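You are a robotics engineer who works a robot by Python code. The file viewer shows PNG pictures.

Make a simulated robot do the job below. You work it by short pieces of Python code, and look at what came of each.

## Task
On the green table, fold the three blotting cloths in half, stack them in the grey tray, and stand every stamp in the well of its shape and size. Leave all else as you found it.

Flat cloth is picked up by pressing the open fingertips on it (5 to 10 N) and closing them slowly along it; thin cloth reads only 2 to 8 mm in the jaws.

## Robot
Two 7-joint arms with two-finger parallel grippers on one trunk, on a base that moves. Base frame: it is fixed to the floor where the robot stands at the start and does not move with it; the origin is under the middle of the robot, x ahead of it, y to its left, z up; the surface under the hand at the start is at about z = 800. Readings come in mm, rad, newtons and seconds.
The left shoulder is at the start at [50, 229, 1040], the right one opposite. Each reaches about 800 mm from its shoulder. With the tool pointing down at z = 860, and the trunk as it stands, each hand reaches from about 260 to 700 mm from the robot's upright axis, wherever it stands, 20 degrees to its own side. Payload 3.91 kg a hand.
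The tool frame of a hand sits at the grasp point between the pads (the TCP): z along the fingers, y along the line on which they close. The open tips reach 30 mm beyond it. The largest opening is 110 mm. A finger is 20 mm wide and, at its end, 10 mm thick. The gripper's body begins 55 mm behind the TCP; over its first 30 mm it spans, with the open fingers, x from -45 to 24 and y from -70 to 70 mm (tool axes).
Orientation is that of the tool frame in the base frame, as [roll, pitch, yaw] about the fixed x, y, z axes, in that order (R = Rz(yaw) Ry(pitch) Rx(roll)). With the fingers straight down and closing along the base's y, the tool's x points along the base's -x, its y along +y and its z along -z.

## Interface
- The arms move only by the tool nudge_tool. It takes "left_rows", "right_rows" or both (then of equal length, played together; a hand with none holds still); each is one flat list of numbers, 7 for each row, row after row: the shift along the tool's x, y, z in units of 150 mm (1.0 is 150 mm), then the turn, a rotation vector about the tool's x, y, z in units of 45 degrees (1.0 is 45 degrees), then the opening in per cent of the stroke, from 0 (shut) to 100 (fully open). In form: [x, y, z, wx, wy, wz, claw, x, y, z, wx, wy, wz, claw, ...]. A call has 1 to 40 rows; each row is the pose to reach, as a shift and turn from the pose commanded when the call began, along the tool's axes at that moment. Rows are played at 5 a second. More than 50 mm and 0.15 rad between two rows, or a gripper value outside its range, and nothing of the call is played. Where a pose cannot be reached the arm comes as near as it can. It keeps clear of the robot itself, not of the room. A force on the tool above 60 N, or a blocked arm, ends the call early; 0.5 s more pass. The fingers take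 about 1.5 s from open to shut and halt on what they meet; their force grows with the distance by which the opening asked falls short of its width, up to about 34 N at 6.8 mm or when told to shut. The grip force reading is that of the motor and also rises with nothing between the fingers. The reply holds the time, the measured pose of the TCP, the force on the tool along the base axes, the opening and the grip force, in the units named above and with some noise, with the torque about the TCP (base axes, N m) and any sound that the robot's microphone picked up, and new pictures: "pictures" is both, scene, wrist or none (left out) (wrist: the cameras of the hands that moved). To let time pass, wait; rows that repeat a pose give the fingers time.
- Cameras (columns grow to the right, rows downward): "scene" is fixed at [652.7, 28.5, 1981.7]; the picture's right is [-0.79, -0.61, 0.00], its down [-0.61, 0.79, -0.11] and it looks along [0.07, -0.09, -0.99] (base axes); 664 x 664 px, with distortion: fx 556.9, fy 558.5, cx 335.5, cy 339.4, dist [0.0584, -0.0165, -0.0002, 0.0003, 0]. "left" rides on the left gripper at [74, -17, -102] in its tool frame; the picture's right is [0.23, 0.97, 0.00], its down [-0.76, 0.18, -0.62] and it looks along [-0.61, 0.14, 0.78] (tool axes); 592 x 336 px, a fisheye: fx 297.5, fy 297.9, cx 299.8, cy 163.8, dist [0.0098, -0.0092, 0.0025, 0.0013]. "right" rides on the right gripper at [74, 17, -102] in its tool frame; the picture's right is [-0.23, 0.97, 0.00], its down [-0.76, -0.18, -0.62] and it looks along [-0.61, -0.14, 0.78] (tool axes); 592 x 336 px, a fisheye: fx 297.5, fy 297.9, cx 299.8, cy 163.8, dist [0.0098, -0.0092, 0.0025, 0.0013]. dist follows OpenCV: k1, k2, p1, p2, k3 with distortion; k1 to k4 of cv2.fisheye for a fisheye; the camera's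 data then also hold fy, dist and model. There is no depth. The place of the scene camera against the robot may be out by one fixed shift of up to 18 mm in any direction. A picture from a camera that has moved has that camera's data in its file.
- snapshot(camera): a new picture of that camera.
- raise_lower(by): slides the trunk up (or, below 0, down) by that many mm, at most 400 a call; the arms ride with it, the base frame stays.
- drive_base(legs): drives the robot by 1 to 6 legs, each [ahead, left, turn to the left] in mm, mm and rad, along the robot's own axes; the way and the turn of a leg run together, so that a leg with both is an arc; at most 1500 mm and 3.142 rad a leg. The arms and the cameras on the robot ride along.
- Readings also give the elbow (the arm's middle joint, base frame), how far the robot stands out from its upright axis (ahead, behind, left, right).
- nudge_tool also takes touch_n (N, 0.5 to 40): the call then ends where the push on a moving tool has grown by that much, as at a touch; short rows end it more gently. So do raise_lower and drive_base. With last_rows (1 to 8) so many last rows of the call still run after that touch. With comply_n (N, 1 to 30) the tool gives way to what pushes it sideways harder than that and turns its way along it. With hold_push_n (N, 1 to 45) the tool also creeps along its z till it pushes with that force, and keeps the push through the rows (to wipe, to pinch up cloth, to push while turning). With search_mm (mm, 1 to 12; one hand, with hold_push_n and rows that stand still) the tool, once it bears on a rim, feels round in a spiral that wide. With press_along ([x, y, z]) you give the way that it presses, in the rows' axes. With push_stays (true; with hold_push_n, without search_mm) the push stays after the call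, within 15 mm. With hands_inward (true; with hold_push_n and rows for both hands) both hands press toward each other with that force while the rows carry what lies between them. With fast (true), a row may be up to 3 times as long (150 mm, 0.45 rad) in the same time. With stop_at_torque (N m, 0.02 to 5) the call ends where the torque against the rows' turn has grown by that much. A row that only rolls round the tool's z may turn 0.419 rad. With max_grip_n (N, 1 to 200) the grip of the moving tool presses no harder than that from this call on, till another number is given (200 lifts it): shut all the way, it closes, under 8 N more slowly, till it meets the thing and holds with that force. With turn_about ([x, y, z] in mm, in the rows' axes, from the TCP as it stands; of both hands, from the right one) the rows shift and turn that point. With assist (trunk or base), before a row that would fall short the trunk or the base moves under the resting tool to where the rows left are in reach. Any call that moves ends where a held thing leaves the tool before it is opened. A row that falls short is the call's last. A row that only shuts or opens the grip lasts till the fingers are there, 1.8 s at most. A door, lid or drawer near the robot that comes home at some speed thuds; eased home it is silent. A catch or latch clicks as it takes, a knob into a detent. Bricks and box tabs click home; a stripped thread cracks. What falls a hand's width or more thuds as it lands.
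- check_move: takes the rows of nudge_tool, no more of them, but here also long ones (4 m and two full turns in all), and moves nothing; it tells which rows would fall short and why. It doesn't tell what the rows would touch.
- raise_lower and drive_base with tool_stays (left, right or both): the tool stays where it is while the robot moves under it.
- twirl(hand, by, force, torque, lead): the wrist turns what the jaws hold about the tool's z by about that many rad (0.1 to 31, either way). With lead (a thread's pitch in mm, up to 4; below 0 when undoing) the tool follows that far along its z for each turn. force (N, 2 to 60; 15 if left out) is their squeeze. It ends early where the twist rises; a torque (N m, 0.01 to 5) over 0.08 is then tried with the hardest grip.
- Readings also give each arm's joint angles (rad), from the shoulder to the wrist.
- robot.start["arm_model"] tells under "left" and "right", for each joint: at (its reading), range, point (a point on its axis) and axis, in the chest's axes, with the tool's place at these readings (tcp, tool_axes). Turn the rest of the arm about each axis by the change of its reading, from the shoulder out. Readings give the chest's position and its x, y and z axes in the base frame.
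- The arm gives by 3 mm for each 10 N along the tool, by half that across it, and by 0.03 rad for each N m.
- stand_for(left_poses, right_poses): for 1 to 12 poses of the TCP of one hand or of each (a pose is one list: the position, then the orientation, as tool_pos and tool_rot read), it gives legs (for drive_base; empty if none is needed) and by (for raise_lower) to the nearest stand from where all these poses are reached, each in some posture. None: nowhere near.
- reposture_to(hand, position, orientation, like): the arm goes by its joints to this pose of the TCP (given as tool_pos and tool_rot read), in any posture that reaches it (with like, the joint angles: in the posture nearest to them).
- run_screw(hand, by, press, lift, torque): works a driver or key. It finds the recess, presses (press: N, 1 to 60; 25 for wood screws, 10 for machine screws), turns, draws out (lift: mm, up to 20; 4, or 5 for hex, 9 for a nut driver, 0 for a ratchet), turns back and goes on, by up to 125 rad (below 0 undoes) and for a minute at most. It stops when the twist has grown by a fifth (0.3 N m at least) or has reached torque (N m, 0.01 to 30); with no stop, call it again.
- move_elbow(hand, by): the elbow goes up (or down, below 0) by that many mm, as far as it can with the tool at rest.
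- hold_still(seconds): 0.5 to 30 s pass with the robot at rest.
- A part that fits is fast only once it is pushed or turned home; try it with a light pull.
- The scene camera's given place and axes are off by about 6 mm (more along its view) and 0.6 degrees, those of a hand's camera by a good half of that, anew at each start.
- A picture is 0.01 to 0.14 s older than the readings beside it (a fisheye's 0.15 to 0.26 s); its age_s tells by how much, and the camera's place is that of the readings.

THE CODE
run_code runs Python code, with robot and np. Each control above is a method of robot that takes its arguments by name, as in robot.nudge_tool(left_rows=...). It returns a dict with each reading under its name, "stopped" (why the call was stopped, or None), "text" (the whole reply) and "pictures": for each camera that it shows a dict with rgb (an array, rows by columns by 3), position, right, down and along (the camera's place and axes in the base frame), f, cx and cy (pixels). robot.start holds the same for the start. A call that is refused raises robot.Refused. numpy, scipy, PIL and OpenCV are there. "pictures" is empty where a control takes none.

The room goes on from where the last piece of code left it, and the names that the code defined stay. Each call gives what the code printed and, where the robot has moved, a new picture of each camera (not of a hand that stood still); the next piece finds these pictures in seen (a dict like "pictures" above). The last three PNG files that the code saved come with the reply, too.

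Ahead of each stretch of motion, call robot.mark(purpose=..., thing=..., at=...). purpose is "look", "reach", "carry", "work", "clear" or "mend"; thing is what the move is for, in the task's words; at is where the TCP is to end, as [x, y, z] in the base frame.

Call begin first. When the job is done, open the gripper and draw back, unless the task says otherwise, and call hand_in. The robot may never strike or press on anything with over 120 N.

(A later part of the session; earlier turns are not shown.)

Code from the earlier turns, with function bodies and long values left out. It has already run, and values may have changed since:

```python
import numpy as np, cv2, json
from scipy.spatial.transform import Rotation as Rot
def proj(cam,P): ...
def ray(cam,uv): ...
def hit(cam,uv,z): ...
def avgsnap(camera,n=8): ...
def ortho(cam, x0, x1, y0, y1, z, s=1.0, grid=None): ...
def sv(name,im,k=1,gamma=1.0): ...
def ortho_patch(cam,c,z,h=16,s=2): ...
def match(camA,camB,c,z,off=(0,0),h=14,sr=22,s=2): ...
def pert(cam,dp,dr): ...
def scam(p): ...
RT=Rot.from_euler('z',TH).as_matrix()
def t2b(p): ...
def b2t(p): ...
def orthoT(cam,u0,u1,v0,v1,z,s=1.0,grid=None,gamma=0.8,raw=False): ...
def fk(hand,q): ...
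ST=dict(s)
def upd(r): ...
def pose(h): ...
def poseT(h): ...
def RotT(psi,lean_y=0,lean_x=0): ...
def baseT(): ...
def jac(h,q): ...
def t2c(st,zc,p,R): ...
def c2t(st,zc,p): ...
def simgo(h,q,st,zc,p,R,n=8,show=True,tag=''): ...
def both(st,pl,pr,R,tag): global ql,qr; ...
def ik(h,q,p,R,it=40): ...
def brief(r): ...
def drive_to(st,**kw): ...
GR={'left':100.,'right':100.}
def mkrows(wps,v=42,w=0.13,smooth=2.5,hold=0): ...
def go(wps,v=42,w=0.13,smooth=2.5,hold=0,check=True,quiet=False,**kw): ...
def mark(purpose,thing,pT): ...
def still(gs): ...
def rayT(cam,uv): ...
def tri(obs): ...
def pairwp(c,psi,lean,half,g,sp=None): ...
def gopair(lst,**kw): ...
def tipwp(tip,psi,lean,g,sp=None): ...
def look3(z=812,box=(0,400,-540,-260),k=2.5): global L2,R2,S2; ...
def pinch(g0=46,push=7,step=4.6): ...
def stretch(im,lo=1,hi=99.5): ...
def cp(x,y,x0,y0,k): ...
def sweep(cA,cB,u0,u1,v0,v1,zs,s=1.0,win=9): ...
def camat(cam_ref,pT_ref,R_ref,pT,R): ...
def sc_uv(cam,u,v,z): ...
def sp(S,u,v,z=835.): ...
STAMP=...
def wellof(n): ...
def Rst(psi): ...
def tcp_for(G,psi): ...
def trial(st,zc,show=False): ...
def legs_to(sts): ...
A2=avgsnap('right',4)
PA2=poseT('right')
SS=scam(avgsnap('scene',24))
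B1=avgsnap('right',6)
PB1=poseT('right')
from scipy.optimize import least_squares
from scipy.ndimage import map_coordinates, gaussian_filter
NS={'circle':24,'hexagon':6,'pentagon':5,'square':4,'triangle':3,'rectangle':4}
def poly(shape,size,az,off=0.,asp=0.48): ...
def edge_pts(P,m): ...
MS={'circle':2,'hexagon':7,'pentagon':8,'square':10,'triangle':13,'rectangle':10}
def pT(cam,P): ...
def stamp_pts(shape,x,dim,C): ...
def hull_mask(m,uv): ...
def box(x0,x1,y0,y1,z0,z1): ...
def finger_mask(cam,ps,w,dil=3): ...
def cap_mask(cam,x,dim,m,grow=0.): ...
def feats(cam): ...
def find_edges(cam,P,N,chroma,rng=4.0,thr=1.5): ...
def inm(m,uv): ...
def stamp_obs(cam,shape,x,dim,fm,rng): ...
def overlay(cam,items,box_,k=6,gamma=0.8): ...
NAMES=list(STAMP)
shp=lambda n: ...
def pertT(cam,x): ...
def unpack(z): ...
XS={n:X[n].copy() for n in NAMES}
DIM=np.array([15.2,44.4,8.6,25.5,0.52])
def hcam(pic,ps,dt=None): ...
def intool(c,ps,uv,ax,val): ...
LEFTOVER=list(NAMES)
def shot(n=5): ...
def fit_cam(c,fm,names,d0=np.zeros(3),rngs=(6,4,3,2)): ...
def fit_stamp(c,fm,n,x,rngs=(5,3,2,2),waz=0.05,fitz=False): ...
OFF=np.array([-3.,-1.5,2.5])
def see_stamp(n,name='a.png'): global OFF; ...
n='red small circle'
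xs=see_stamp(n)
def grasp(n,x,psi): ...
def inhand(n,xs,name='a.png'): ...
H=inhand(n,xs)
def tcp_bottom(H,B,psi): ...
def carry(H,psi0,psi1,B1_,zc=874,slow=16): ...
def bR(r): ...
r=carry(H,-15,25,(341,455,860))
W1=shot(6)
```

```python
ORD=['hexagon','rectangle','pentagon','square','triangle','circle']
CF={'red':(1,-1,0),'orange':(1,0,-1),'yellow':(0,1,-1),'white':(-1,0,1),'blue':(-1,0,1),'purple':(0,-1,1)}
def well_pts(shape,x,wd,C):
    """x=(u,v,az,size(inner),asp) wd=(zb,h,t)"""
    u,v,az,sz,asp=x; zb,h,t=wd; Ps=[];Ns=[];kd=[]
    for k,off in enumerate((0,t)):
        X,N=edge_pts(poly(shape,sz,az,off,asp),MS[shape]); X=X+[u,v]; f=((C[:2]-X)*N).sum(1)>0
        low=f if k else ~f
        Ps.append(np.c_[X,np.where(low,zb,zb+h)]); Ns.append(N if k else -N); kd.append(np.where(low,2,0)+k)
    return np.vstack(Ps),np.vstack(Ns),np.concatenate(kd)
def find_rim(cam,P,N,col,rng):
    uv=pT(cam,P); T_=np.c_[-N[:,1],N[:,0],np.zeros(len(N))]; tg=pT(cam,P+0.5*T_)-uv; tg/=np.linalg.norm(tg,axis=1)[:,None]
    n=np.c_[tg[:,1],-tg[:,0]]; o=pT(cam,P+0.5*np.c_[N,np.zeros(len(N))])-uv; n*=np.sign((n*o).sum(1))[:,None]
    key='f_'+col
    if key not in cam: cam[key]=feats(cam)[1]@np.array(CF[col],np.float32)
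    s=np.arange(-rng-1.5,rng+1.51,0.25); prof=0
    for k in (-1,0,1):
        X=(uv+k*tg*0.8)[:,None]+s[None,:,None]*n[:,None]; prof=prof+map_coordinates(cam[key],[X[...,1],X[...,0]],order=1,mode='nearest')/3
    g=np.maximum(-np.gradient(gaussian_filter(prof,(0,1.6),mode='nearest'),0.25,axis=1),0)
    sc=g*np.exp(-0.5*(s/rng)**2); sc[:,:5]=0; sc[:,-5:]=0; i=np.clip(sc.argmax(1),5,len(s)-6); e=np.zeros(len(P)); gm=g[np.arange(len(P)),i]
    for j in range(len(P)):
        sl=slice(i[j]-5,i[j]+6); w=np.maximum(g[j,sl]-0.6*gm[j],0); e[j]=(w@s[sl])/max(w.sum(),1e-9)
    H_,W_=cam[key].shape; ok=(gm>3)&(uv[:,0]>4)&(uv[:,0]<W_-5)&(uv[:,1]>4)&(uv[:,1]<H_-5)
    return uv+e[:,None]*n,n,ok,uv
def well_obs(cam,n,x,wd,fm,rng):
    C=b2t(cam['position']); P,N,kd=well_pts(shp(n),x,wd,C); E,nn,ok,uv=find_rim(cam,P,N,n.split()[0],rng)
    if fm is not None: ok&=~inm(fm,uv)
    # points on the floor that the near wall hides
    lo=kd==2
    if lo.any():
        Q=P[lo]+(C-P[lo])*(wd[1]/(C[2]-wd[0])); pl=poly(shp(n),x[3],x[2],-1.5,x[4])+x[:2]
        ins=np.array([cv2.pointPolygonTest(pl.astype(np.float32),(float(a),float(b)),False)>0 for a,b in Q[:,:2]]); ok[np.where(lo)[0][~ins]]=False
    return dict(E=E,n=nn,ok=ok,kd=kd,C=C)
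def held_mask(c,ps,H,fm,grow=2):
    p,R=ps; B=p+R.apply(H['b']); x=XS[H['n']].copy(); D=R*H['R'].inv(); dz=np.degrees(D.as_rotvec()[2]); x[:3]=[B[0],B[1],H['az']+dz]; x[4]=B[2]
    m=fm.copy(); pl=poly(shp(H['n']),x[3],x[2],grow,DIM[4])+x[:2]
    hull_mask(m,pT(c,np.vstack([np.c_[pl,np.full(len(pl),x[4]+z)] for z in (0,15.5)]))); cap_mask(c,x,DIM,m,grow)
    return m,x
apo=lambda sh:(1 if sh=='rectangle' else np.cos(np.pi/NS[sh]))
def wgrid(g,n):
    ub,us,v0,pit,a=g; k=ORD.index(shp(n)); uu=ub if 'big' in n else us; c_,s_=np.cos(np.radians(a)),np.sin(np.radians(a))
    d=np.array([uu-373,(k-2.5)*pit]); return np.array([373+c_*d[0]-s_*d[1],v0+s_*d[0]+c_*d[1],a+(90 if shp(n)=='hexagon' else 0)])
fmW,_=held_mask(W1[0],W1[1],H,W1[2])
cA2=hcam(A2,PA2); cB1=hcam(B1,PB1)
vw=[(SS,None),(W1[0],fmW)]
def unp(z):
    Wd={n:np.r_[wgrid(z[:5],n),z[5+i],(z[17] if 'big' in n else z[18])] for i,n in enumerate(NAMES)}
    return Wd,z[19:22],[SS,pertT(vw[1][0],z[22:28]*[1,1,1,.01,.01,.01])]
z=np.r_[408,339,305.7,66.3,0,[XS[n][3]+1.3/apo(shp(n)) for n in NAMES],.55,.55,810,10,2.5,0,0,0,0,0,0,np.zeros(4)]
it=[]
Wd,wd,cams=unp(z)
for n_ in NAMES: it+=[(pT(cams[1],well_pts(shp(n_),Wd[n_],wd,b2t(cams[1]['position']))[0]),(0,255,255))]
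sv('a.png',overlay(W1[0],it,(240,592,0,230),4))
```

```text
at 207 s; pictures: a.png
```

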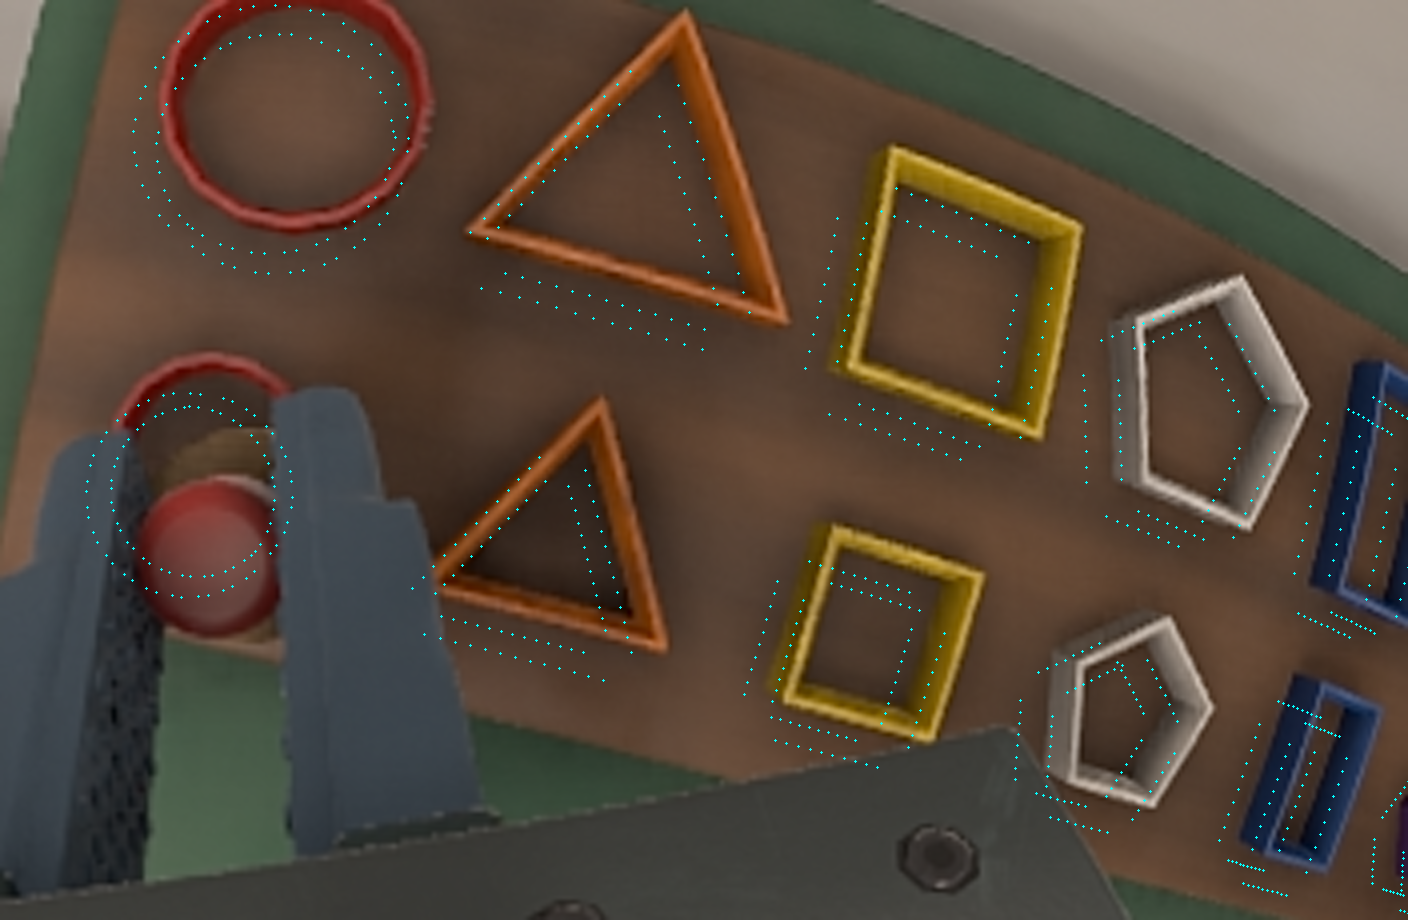

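```python
z[22:25]=[-6.8,2.0,-2]; zi=z.copy()
for itn,rng in enumerate((4,3,2.5,2,1.5,1.5)):
    Wd,wd,cams=unp(z); OB=[]
    for k,c in enumerate(cams):
        for n_ in NAMES:
            ob=well_obs(c,n_,Wd[n_],wd,vw[k][1],rng if k else 1.2)
            if ob['ok'].sum()>8: OB.append((k,n_,ob))
    def res(z):
        Wd,wd,cams=unp(z); out=[]
        for k,n_,ob in OB:
            P=well_pts(shp(n_),Wd[n_],wd,ob['C'])[0]; out.append((((pT(cams[k],P)-ob['E'])*ob['n']).sum(1)+z[28+k])[ob['ok']]*(1.5 if k==0 else 1))
        out.append((z[19:22]-[810,10,2.5])*[30,0.1,1]); out.append(z[25:28]*0.3); out.append(z[28:]*0.5)
        return np.concatenate(out)
    s=least_squares(res,z,loss='soft_l1',f_scale=0.3,max_nfev=10); z=s.x
    print(itn,len(s.fun),np.round(np.median(np.abs(s.fun)),3),np.round(z[:5],2),np.round(z[17:],2))
Wd,wd,cams=unp(z)
for n_ in NAMES: print(n_,np.round(Wd[n_],2),'clearance %.2f'%((Wd[n_][3]-XS[n_][3])*apo(shp(n_))))
it=[]
for k,n_,ob in OB:
    if k==1: it+=[(pT(cams[1],well_pts(shp(n_),Wd[n_],wd,ob['C'])[0])[ob['ok']],(0,255,255))]
sv('a.png',overlay(W1[0],it,(240,592,0,230),4))
```

```text
0 1429 0.534 [407.44 338.91 305.38  66.36   0.02] [  0.57   0.58 810.     9.55   1.66  -6.88   1.61  -2.16   0.43   0.16  -0.39   0.96   0.54   0.     0.  ]
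1 1437 0.445 [407.54 339.37 305.57  66.26   0.13] [  0.6    0.63 810.     2.72  -2.91  -8.    -0.19  -3.98   1.4   -0.06   0.11   2.23   4.38   0.     0.  ]
2 1069 0.782 [407.45 339.34 305.5   66.16   0.15] [  0.64   0.67 810.     2.52  -3.59  -7.99  -0.18  -3.97   1.41  -0.08   0.15   1.75   3.37   0.     0.  ]
3 827 0.494 [407.33 339.8  305.42  66.17   0.16] [  0.65   0.68 810.     2.46  -3.71  -7.99   0.29  -4.62   1.14   0.28   0.92   1.68   1.04   0.     0.  ]
4 850 0.335 [407.74 340.2  305.69  66.29   0.15] [  0.64   0.69 810.     0.69  -3.67  -4.96   0.74  -6.93   0.99   1.52   1.18   1.63   1.16   0.     0.  ]
5 871 0.334 [407.76 340.34 305.76  66.33   0.14] [  0.63   0.67 810.     1.06  -2.04  -9.44  -0.65  -7.     1.58  -0.51   1.33   1.17   0.08   0.     0.  ]
yellow small square [340.26 338.85   0.14  21.52   0.67] clearance 1.77
purple big hexagon [408.15 140.02  90.14  26.63   0.63] clearance 3.32
orange big triangle [407.52 405.34   0.14  34.57   0.63] clearance 2.92
purple small hexagon [340.73 139.86  90.14  19.53   0.67] clearance 3.39
orange small triangle [340.1  405.18   0.14  26.06   0.67] clearance 2.46
blue small rectangle [340.57 206.19   0.14  21.08   0.67] clearance 3.64
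yellow big square [407.68 339.01   0.14  29.82   0.63] clearance 2.23
white small pentagon [340.42 272.52   0.14  22.89   0.67] clearance 4.29
white big pentagon [407.84 272.68   0.14  26.07   0.63] clearance 1.68
red small circle [339.95 471.51   0.14  18.78   0.67] clearance 3.52
blue big rectangle [407.99 206.35   0.14  27.72   0.63] clearance 4.79
red big circle [407.37 471.67   0.14  24.76   0.63] clearance 3.13
at 207 s; pictures: a.png
```

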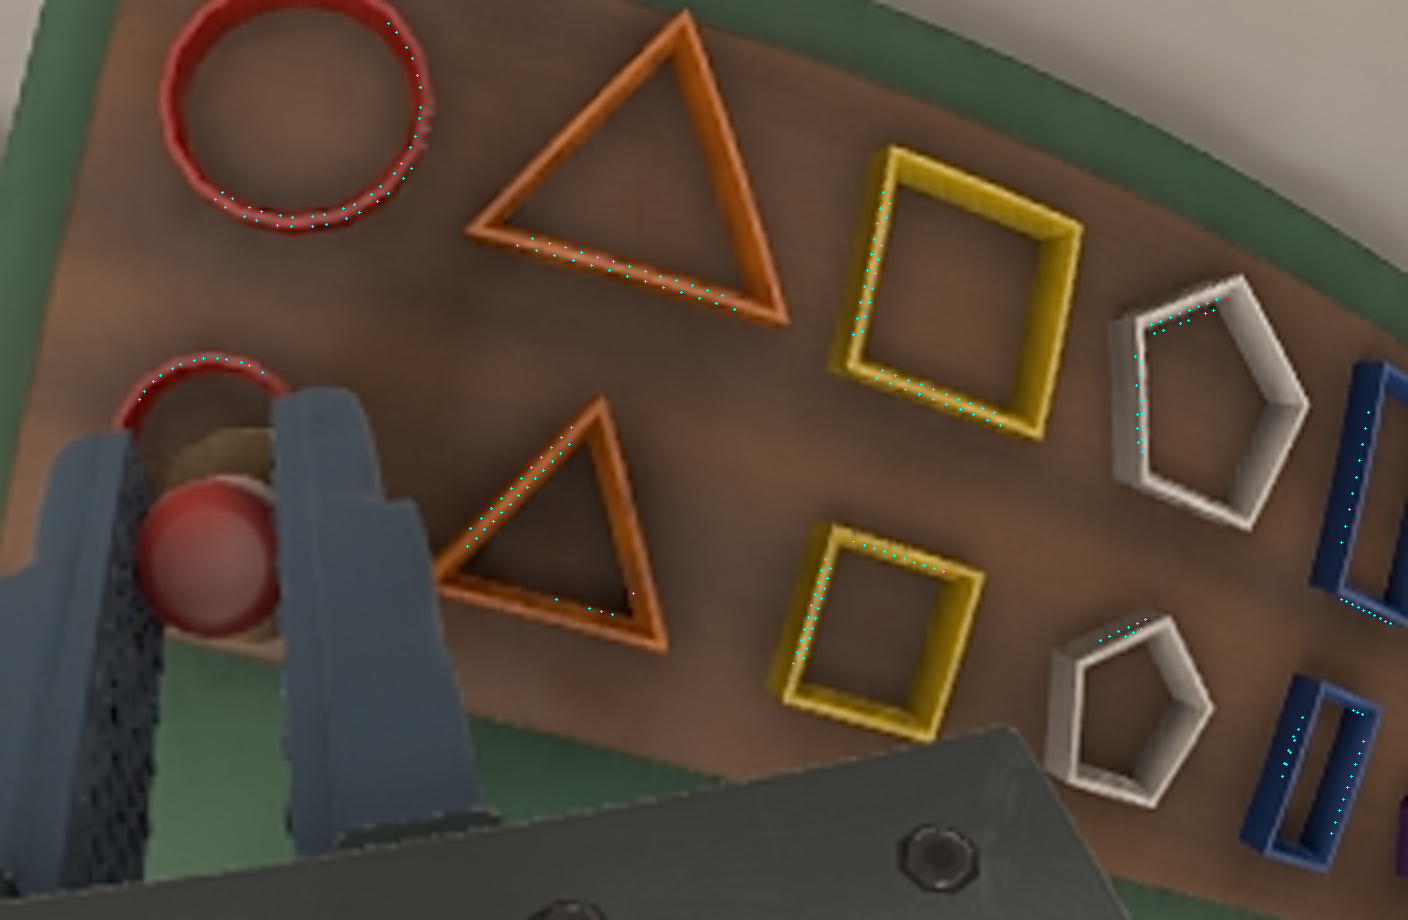

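```python
z=zi.copy(); z[21]=2.3; z[22:28]=[-6.88,1.61,-2.16,.43,.16,-.39]; z[:5]=[407.44,338.9,305.4,66.3,0]; z[28:30]=[0.7,0.3]
for itn,rng in enumerate((3,2.5,2,2,2)):
    Wd,wd,cams=unp(z); OB=[]
    for k,c in enumerate(cams):
        for n_ in NAMES:
            ob=well_obs(c,n_,Wd[n_],wd,vw[k][1],rng if k else 1.5)
            if ob['ok'].sum()>8: OB.append((k,n_,ob))
    def res(z):
        Wd,wd,cams=unp(z); out=[]
        for k,n_,ob in OB:
            P=well_pts(shp(n_),Wd[n_],wd,ob['C'])[0]; out.append((((pT(cams[k],P)-ob['E'])*ob['n']).sum(1)+z[28+k])[ob['ok']])
        out.append(z[25:28]*0.3); out.append(z[28:]*0.5)
        return np.concatenate(out)
    free=np.array([i for i in range(len(z)) if i not in (19,21,30,31)])
    def res2(y):
        zz=z.copy(); zz[free]=y; return res(zz)
    s=least_squares(res2,z[free],loss='soft_l1',f_scale=0.3,max_nfev=15); z[free]=s.x
    print(itn,len(s.fun),np.round(np.median(np.abs(s.fun)),3),np.round(z[:5],2),np.round(z[17:],2))
Wd,wd,cams=unp(z)
for n_ in NAMES: print(n_,np.round(Wd[n_],2),'clearance %.2f'%((Wd[n_][3]-XS[n_][3])*apo(shp(n_))))
it=[]
for k,n_,ob in OB:
    if k==1: it+=[(pT(cams[1],well_pts(shp(n_),Wd[n_],wd,ob['C'])[0])[ob['ok']],(0,255,255)),(ob['E'][ob['ok']],(255,0,255))]
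sv('a.png',overlay(W1[0],it,(240,592,0,230),4))
```

```text
0 1431 0.395 [407.43 339.15 305.24  66.13   0.11] [  0.56   0.58 810.     5.88   2.3   -6.11   0.25  -4.27   0.78   0.63  -0.19   0.88   1.08   0.     0.  ]
1 1325 0.365 [407.02 339.08 305.03  66.05   0.12] [  0.57   0.58 810.     6.46   2.3   -7.28  -1.59  -1.96   1.64   0.48   0.15   0.84   0.86   0.     0.  ]
2 1339 0.379 [407.   339.05 305.1   66.08   0.12] [  0.58   0.58 810.     6.64   2.3   -7.14  -1.35  -1.8    1.6    0.58   0.2    0.82   0.84   0.     0.  ]
3 1385 0.375 [407.02 339.08 305.23  66.13   0.15] [  0.58   0.58 810.     6.5    2.3   -6.54  -1.08  -1.69   1.59   0.88   0.23   0.81   0.89   0.     0.  ]
4 1357 0.39 [406.98 339.09 305.21  66.13   0.15] [  0.58   0.58 810.     6.64   2.3   -5.96  -0.99  -1.69   1.56   1.14   0.21   0.82   0.89   0.     0.  ]
yellow small square [339.01 338.19   0.15  20.27   0.58] clearance 0.89
purple big hexagon [407.41 139.98  90.15  22.97   0.58] clearance 0.16
orange big triangle [406.71 404.49   0.15  28.78   0.58] clearance 0.02
purple small hexagon [339.53 139.8   90.15  17.05   0.58] clearance 1.24
orange small triangle [338.83 404.31   0.15  20.61   0.58] clearance -0.27
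blue small rectangle [339.36 205.93   0.15  18.19   0.58] clearance 0.75
yellow big square [406.89 338.37   0.15  26.86   0.58] clearance 0.13
white small pentagon [339.18 272.06   0.15  18.53   0.58] clearance 0.77
white big pentagon [407.06 272.24   0.15  24.95   0.58] clearance 0.78
red small circle [338.66 470.44   0.15  15.04   0.58] clearance -0.19
blue big rectangle [407.24 206.11   0.15  24.41   0.58] clearance 1.47
red big circle [406.54 470.62   0.15  21.35   0.58] clearance -0.25
at 207 s; pictures: a.png
```

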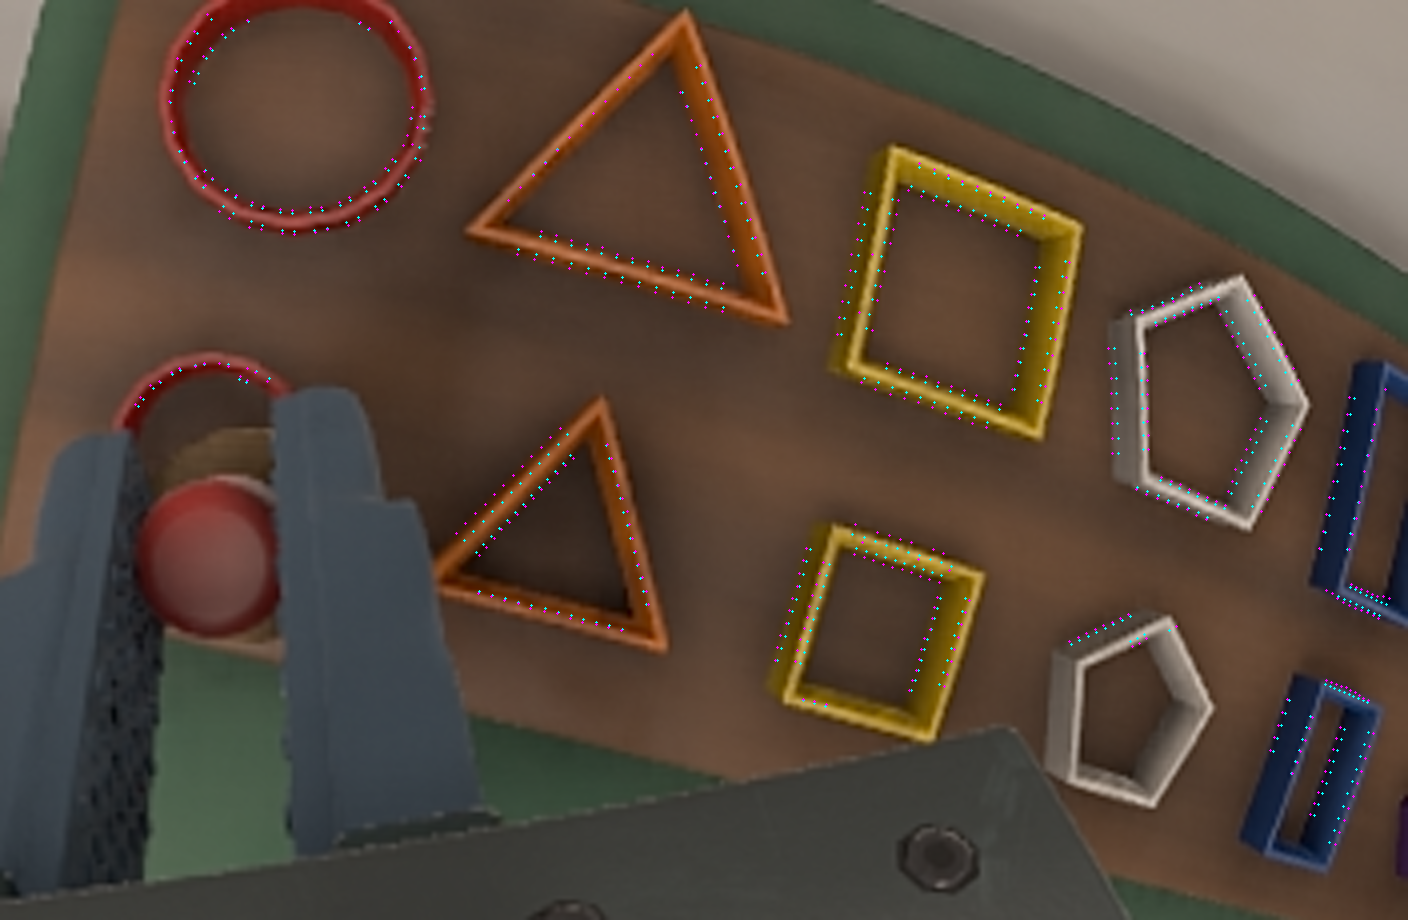

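```python
Wz=avgsnap('right',12)
sv('a.png',Wz['rgb'][0:120,345:525],7.5,0.7); sv('b.png',Wz['rgb'][90:215,340:555],6.5,0.7)
```

```text
at 207 s; pictures: a.png, b.png
```

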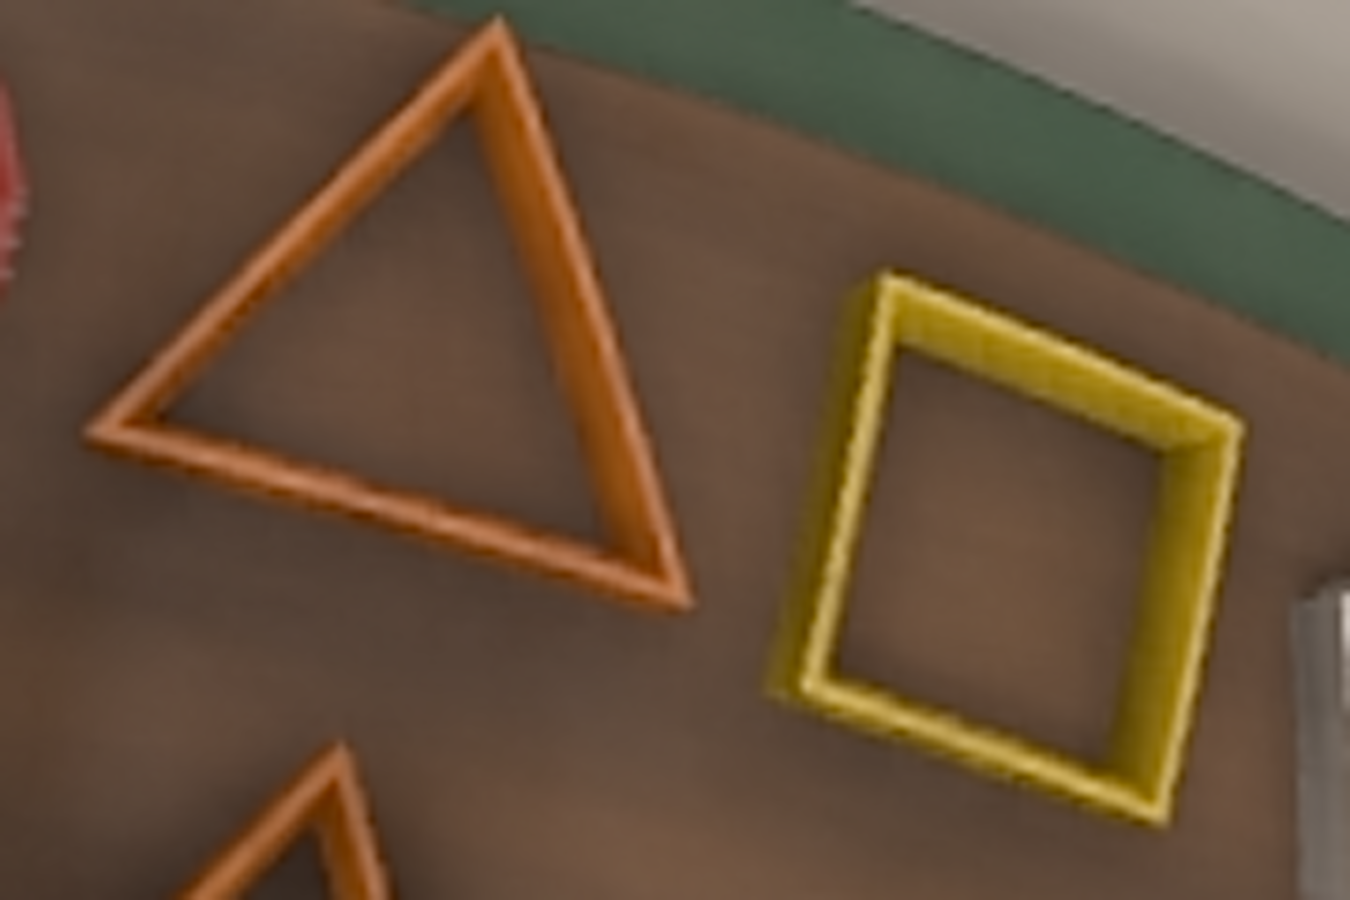

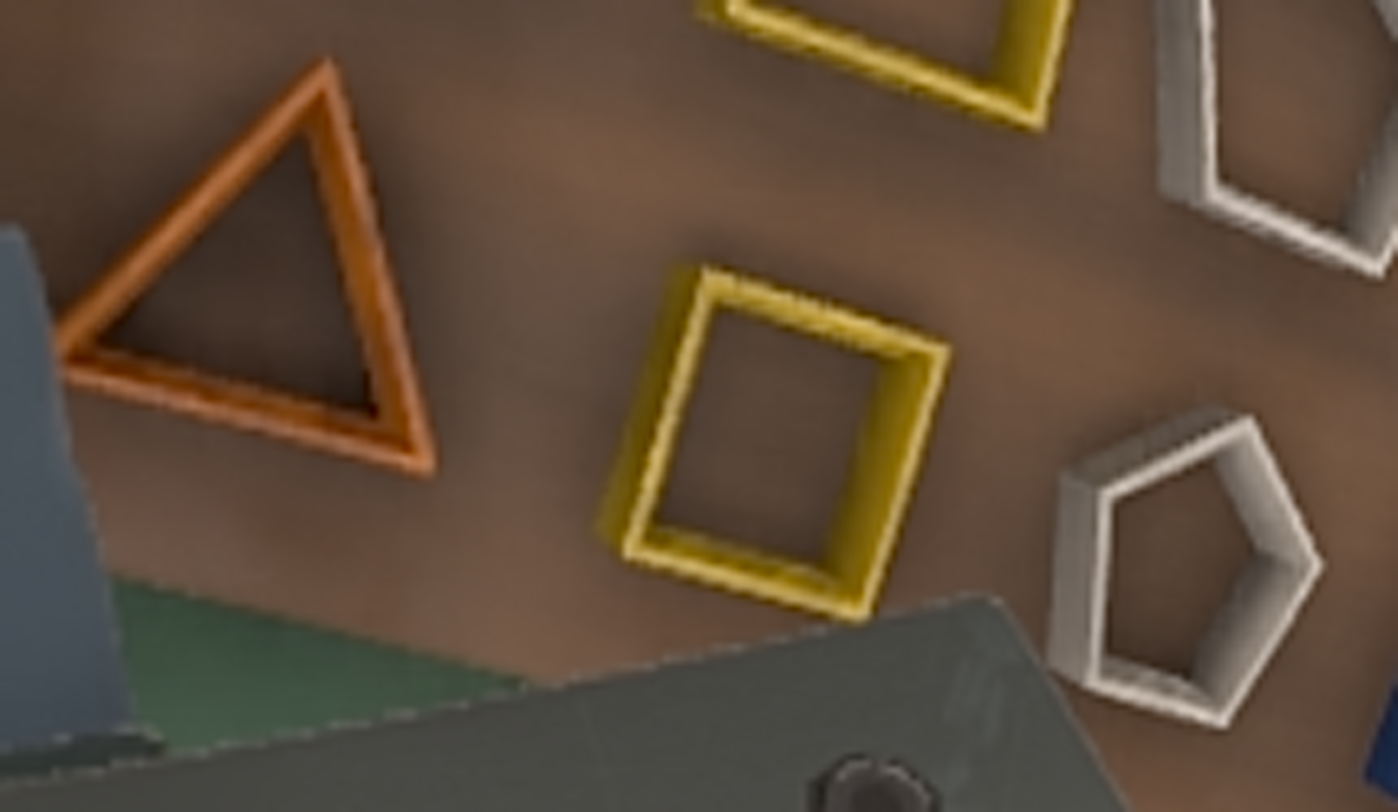

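```python
ZR=820.
def ring_pts(n,x,zr=None):
    X,N=edge_pts(poly(shp(n),x[3],x[2],0,x[4]),MS[shp(n)]); return np.c_[X+x[:2],np.full(len(X),ZR if zr is None else zr)],N
def find_ridge(cam,P,N,col,rng,scene=False):
    uv=pT(cam,P); T_=np.c_[-N[:,1],N[:,0],np.zeros(len(N))]; tg=pT(cam,P+0.5*T_)-uv; tg/=np.linalg.norm(tg,axis=1)[:,None]
    n=np.c_[tg[:,1],-tg[:,0]]; key='r_'+col
    if key not in cam:
        wv={'red':(1.5,1,1.5),'orange':(1,1,2),'yellow':(1,1,2),'white':(1,1,2),'blue':(0,1,3),'purple':(0.5,0.5,3)}[col]
        if scene and col=='red': wv=(4,-1,1)
        cam[key]=np.asarray(cam['rgb'],np.float32)@np.array(wv,np.float32)
    s=np.arange(-rng-3,rng+3.01,0.25); prof=0
    for k in (-1,0,1):
        X=(uv+k*tg*0.8)[:,None]+s[None,:,None]*n[:,None]; prof=prof+map_coordinates(cam[key],[X[...,1],X[...,0]],order=1,mode='nearest')/3
    g=np.maximum(-gaussian_filter(prof,(0,3.6),order=(0,2),mode='nearest')*16,0)
    sc=g*np.exp(-0.5*(s/rng)**2); sc[:,:10]=0; sc[:,-10:]=0; i=np.clip(sc.argmax(1),5,len(s)-6); e=np.zeros(len(P)); gm=g[np.arange(len(P)),i]
    for j in range(len(P)):
        sl=slice(i[j]-5,i[j]+6); w=np.maximum(g[j,sl]-0.6*gm[j],0); e[j]=(w@s[sl])/max(w.sum(),1e-9)
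    H_,W_=cam[key].shape; ok=(gm>5)&(uv[:,0]>5)&(uv[:,0]<W_-6)&(uv[:,1]>5)&(uv[:,1]<H_-6)
    return dict(E=uv+e[:,None]*n,n=n,ok=ok,uv=uv)
def ring_obs(cam,n,x,fm,rng,scene=False):
    P,N=ring_pts(n,x); ob=find_ridge(cam,P,N,n.split()[0],rng,scene)
    if fm is not None: ob['ok']&=~inm(fm,ob['uv'])
    return ob
cW=hcam(Wz,W1[1]); vw=[(SS,None),(cW,fmW)]
def unp(z):
    Wd={n:np.r_[wgrid(z[:5],n),z[5+i],(z[17] if 'big' in n else z[18])] for i,n in enumerate(NAMES)}
    return Wd,[SS,pertT(vw[1][0],z[19:25]*[1,1,1,.01,.01,.01])]
z=np.r_[406.5,338,304.5,66,0,[XS[n][3]+2.6/apo(shp(n)) for n in NAMES],.57,.6,-7.5,1.0,-1,0,0,0]
for itn,rng in enumerate((5,4,3,2,2)):
    Wd,cams=unp(z); OB=[]
    for k,c in enumerate(cams):
        for n_ in NAMES:
            ob=ring_obs(c,n_,Wd[n_],vw[k][1],rng if k else 1.5,k==0)
            if ob['ok'].sum()>8: OB.append((k,n_,ob))
    def res(z):
        Wd,cams=unp(z); out=[]
        for k,n_,ob in OB:
            out.append((((pT(cams[k],ring_pts(n_,Wd[n_])[0])-ob['E'])*ob['n']).sum(1))[ob['ok']])
        out.append(z[22:25]*0.3); return np.concatenate(out)
    s=least_squares(res,z,loss='soft_l1',f_scale=0.3,max_nfev=15); z=s.x
    print(itn,len(s.fun),np.round(np.median(np.abs(s.fun)),3),np.round(z[:5],2),np.round(z[17:],2))
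Wd,cams=unp(z)
for n_ in NAMES: print(n_,np.round(Wd[n_],2),'top line - stamp %.2f'%((Wd[n_][3]-XS[n_][3])*apo(shp(n_))))
it=[]
for k,n_,ob in OB:
    if k==1: it+=[(pT(cams[1],ring_pts(n_,Wd[n_])[0])[ob['ok']],(0,255,255))]
sv('a.png',overlay(cW,it,(240,592,0,230),4))
```

```text
0 775 0.078 [407.12 338.95 305.47  66.28   0.11] [ 0.59  0.61 -8.17  1.43 -2.77  0.63  0.14  0.17]
1 775 0.077 [407.12 338.95 305.47  66.28   0.11] [ 0.59  0.61 -8.2   1.4  -2.78  0.64  0.13  0.18]
2 775 0.077 [407.12 338.95 305.47  66.28   0.11] [ 0.59  0.61 -8.2   1.4  -2.77  0.64  0.13  0.18]
3 775 0.077 [407.12 338.95 305.47  66.28   0.11] [ 0.59  0.61 -8.2   1.4  -2.77  0.64  0.13  0.18]
4 775 0.077 [407.12 338.95 305.47  66.28   0.11] [ 0.59  0.61 -8.2   1.4  -2.77  0.64  0.13  0.18]
yellow small square [338.88 338.54   0.11  23.19   0.61] top line - stamp 2.96
purple big hexagon [407.45 139.84  90.11  25.38   0.59] top line - stamp 2.24
orange big triangle [406.92 404.95   0.11  33.99   0.59] top line - stamp 2.63
purple small hexagon [339.27 139.71  90.11  19.71   0.61] top line - stamp 3.54
orange small triangle [338.75 404.82   0.11  26.46   0.61] top line - stamp 2.66
blue small rectangle [339.14 205.99   0.11  19.94   0.61] top line - stamp 2.50
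yellow big square [407.05 338.68   0.11  30.33   0.59] top line - stamp 2.58
white small pentagon [339.01 272.26   0.11  20.33   0.61] top line - stamp 2.23
white big pentagon [407.19 272.4    0.11  27.04   0.59] top line - stamp 2.47
red small circle [338.62 471.1    0.11  18.02   0.61] top line - stamp 2.76
blue big rectangle [407.32 206.12   0.11  26.4    0.59] top line - stamp 3.47
red big circle [406.79 471.23   0.11  23.83   0.59] top line - stamp 2.20
at 207 s; pictures: a.png
```

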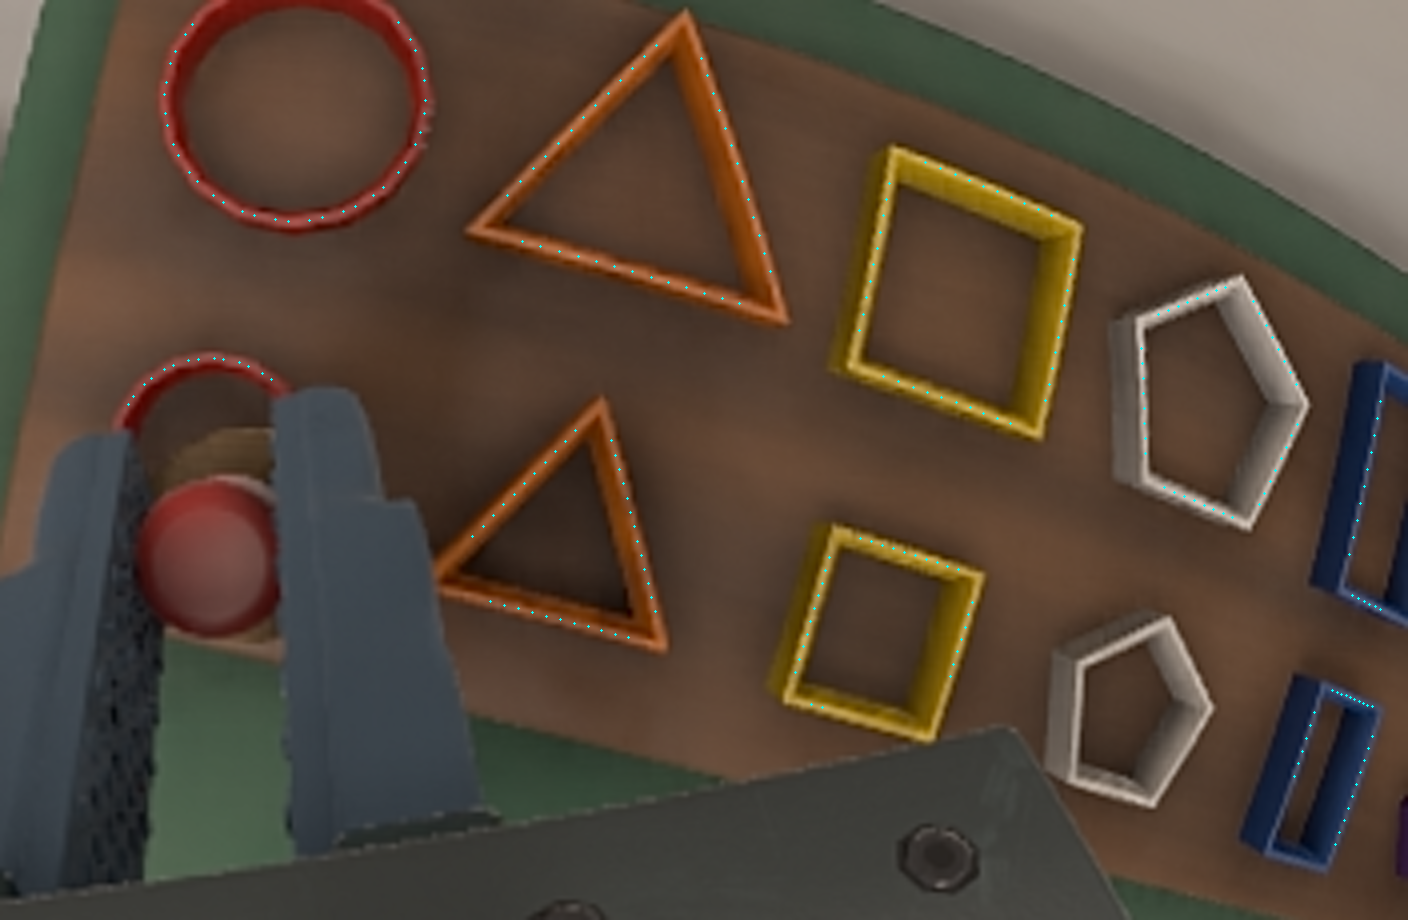

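```python
WD={k:v.copy() for k,v in Wd.items()}; WZ=z[19:25].copy(); FILLED=[]
def to_told(c,z,P):
    C=b2t(c['position']); return C+Rot.from_rotvec(z[3:6]*.01).inv().apply(np.asarray(P,float)-C-z[:3])
def filled_mask(c,fm):
    m=fm.copy()
    for k in FILLED:
        x=np.r_[WD[k][:3],XS[k][3],ZR-10]; pl=poly(shp(k),x[3],x[2],1.0,DIM[4])+x[:2]
        hull_mask(m,pT(c,np.vstack([np.c_[pl,np.full(len(pl),x[4]+zz)] for zz in (10,15.5)]))); cap_mask(c,x,DIM,m,2)
    return m
def see_well(H,z0=None,rngs=(6,4,3,2,2),name='a.png',bx=(200,400,40,200)):
    global WZ
    c,ps,fm=shot(); fm,xh=held_mask(c,ps,H,fm); z=(WZ if z0 is None else z0).copy(); zi=z.copy(); n=H['n']
    for rng in rngs:
        cc=pertT(c,z*[1,1,1,.01,.01,.01]); m=filled_mask(cc,fm); OB=[]
        for k in NAMES:
            if np.linalg.norm(WD[k][:2]-WD[n][:2])>215: continue
            ob=ring_obs(cc,k,WD[k],m,rng)
            for kk,vv in cc.items():
                if kk.startswith('r_'): c[kk]=vv
            if ob['ok'].sum()>3: OB.append((ring_pts(k,WD[k])[0],ob,0.4 if k in FILLED else 1))
        def res(z):
            cc=pertT(c,z*[1,1,1,.01,.01,.01])
            return np.concatenate([w*(((pT(cc,P)-ob['E'])*ob['n']).sum(1))[ob['ok']] for P,ob,w in OB]+[(z[3:]-[.4,.1,.1])*1.0,(z[:3]-zi[:3])*0.02])
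        s=least_squares(res,z,loss='soft_l1',f_scale=0.3); z=s.x
    WZ=z.copy(); Wt=to_told(c,z,np.r_[WD[n][:2],ZR]); azw=WD[n][2]-np.degrees(z[5]*.01)
    sy=STAMP[n][3]; da=((azw-xh[2]+sy/2)%sy-sy/2) if sy else 0.
    B=ps[0]+ps[1].apply(H['b'])
    print('cam',np.round(z,2),'res %.2f n %d'%(np.median(np.abs(s.fun)),len(s.fun)),'| well',np.round(Wt,2),'well-bottom',np.round(Wt-B,2),'turn %.1f'%da)
    if name:
        cc=pertT(c,z*[1,1,1,.01,.01,.01]); it=[(pT(cc,P)[ob['ok']],(0,255,255)) for P,ob,w in OB]
        it+=[(pT(c,stamp_pts(shp(n),xh,DIM,b2t(c['position']))[0]),(0,255,0))]
        sv(name,overlay(c,it,bx,5,0.7))
    return Wt,da
Wt=to_told(cW,WZ,np.r_[WD[n][:2],ZR]); print(Wt)
r=go({'right':[(tcp_bottom(H,Wt+[0,0,22],25),Rst(25),0,22),(tcp_bottom(H,Wt+[0,0,6],25),Rst(25),0,12)]},smooth=1.6,quiet=True); bR(r)
Wt,da=see_well(H)
```

```text
[347.1526 468.3595 822.5716]
t=208.7 None T [342.  466.  878.9] psi 25.4 w 16.3 F [-0.1 -0.2 -0.1] elb [ 216.  135. 1094.] [ 1.66  0.27 -1.81  1.21 -1.86  1.18  1.17] zc 1070
cam [-8.14  1.59 -2.06  0.7   0.16  0.15] res 0.11 n 203 | well [347.08 468.27 821.93] well-bottom [-0.59  0.29 -6.28] turn 0.0
at 209 s; pictures: scene, right, a.png
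```

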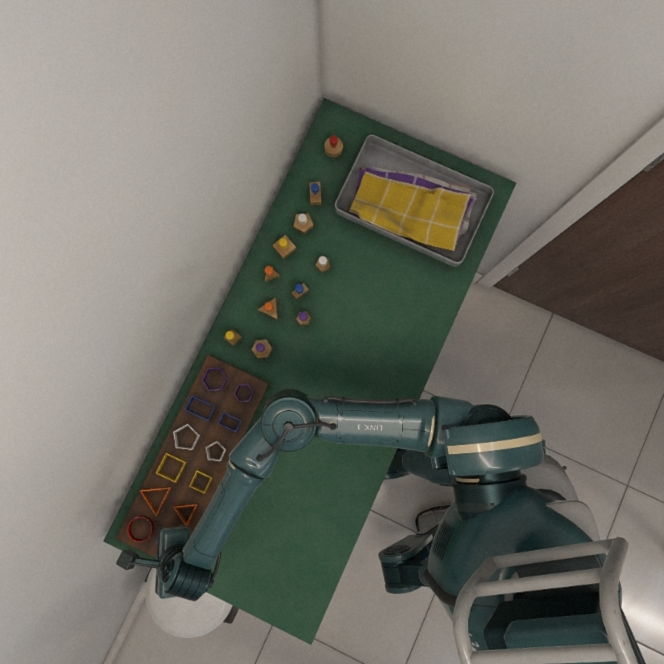

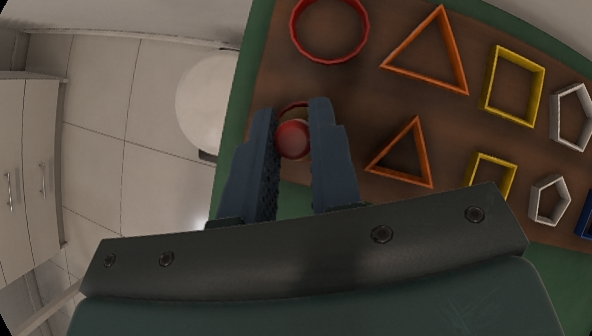

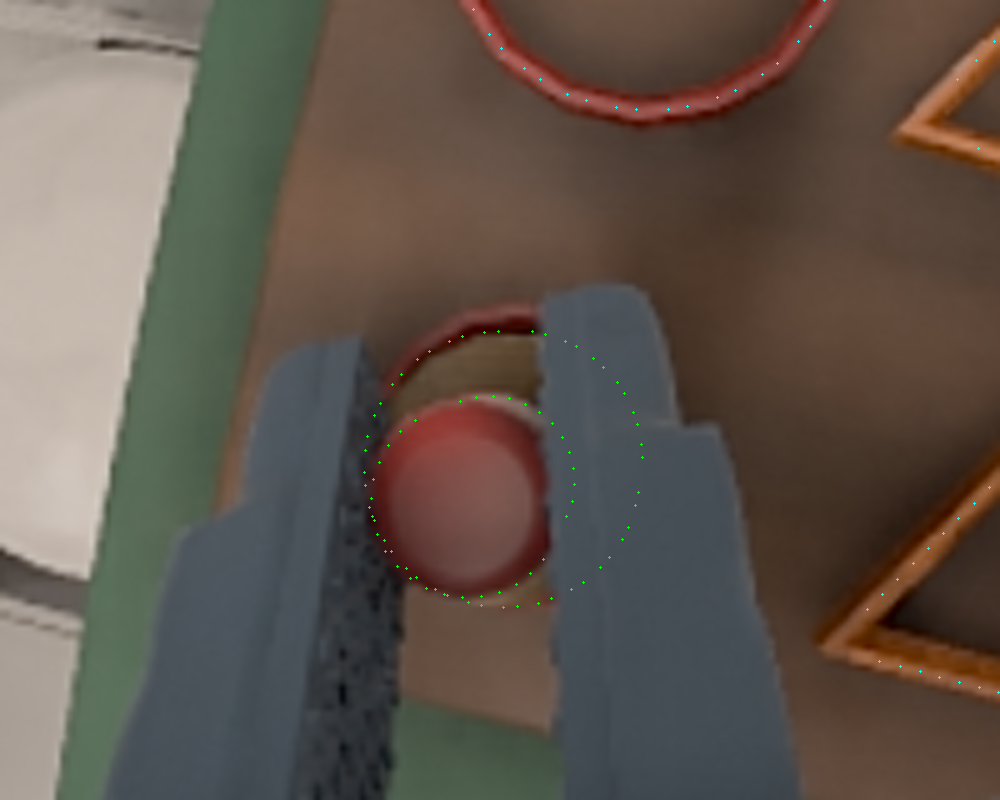

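```python
def insert(H,Wt,psi,depth=14,touch=4):
    p1=tcp_bottom(H,Wt+[0,0,2],psi); p2=tcp_bottom(H,Wt+[0,0,-depth],psi)
    r=go({'right':[(p1,Rst(psi),0,4.5),(p2,Rst(psi),0,4.0)]},smooth=0.8,quiet=True,check=False,touch_n=touch); bR(r)
    p,R=poseT('right'); B=p+R.apply(H['b']); print('bottom - rim',np.round(B-Wt,2)); return (B-Wt)
d=insert(H,Wt,25)
_=see_well(H)
```

```text
t=210.6 stopped in row 6 (right hand): the force on the tool changed by as much as was asked; the commanded pose now lies on the row's line, as far along as the tool got T [340.7 466.5 864.6] psi 24.9 w 16.3 F [-0.2  0.2  0.5] elb [ 215.  137. 1086.] [ 1.64  0.27 -1.82  1.2  -1.88  1.17  1.19] zc 1070
 !! stopped in row 6 (right hand): the force on the tool changed by as much as was asked; the commanded pose now lies on the row's line, as far along as the tool got
bottom - rim [-0.71  0.16 -8.02]
cam [-8.07  1.36 -3.1   0.77  0.15  0.1 ] res 0.13 n 197 | well [346.96 468.48 822.97] well-bottom [0.6  0.05 9.06] turn 0.0
at 211 s; pictures: scene, right, a.png
```

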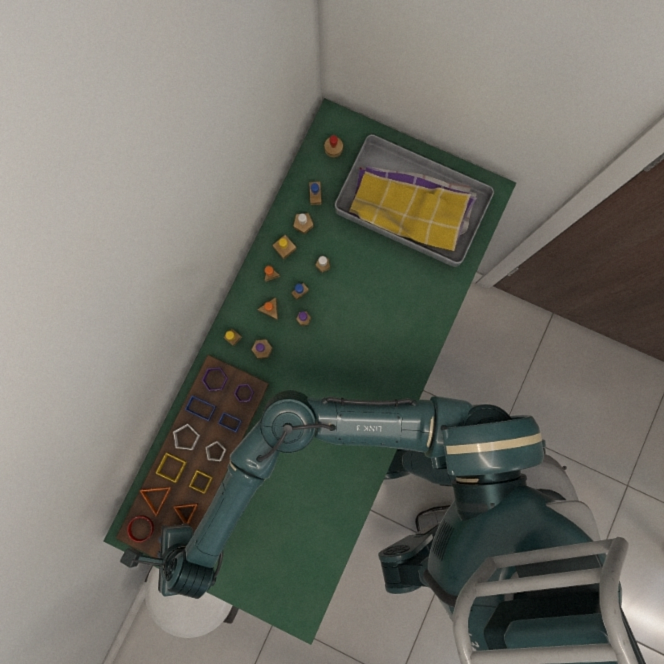

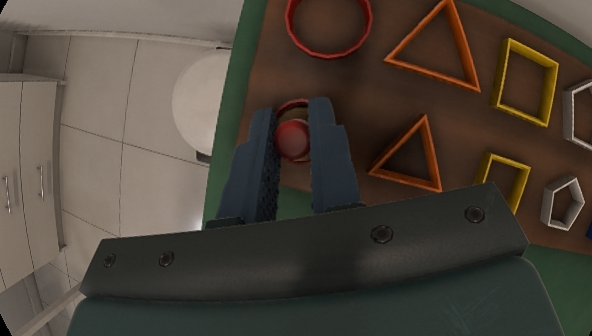

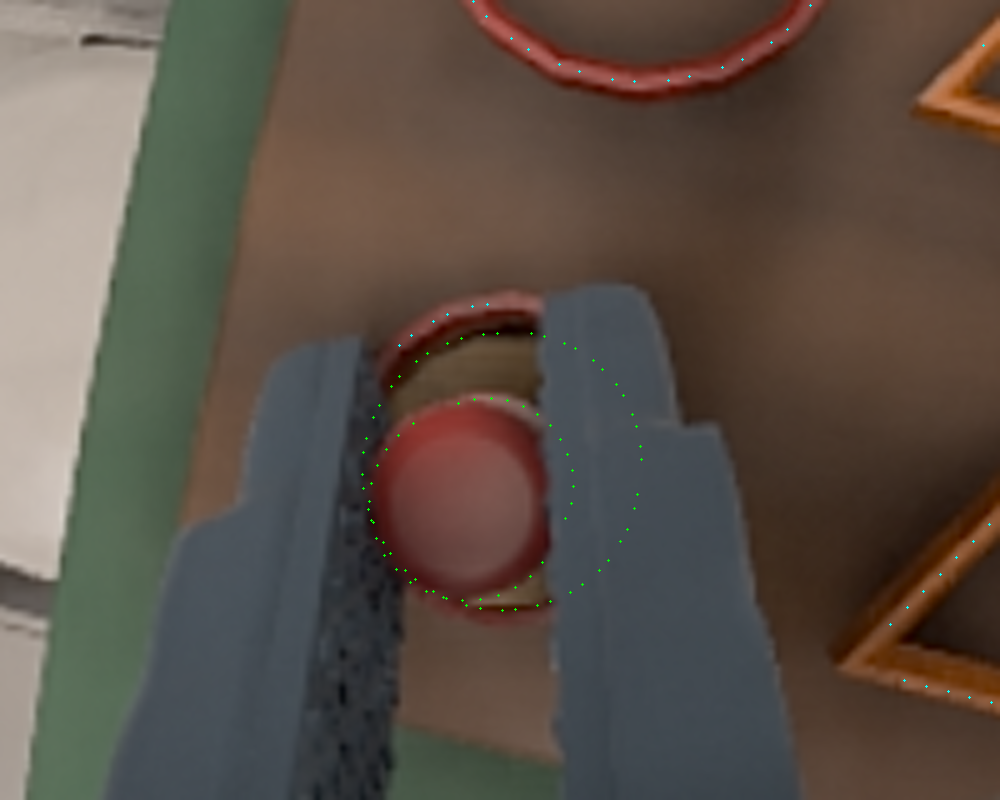

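```python
def leave_and_hover(H,psi0,n2,psi2):
    FILLED.append(H['n'])
    p0,R0=poseT('right'); x=XS[n2]; G=np.array([x[0]-OFF[0],x[1]-OFF[1],801.5-OFF[2]+39+42])
    mark('clear',H['n']+' stamp',p0+[0,0,46])
    r=upd(robot.nudge_tool(right_rows=still([31]))); GR['right']=31.
    p0,R0=poseT('right'); p2=tcp_for(G,psi2); d=p2[:2]-p0[:2]; e=d/np.linalg.norm(d); zt=p0[2]+52
    mark('reach',n2+' stamp',p2)
    ps=lambda f:Rst(psi0+(psi2-psi0)*f)
    wps=[(p0+[0,0,38],ps(0),33,28),(np.r_[p0[:2]+e*22,zt],ps(0.03),36,42),(np.r_[p0[:2]+d*.5,zt+2],ps(.5),40,46),(np.r_[p2[:2]-e*30,p2[2]+12],ps(.96),40,46),(p2,ps(1),40,28)]
    r=go({'right':wps},smooth=2,quiet=True); bR(r)
n2='red big circle'; psiG=-35
leave_and_hover(H,25,n2,psiG)
n=n2
xs=see_stamp(n)
```

```text
t=216.5 None T [ 397.  -425.7  889. ] psi -34.9 w 42.8 F [-0.3  0.2 -0.1] elb [  47. -259. 1042.] [ 1.98  1.83 -1.81  0.92 -1.88  1.16  0.3 ] zc 1069
cam [ 1.14 -1.4   5.6   0.61 -0.09 -0.  ] 0.28 75 | stamp [ 397.95 -430.34    0.69   21.61  795.9 ] 0.32 69
at 217 s; pictures: scene, right, a.png
```

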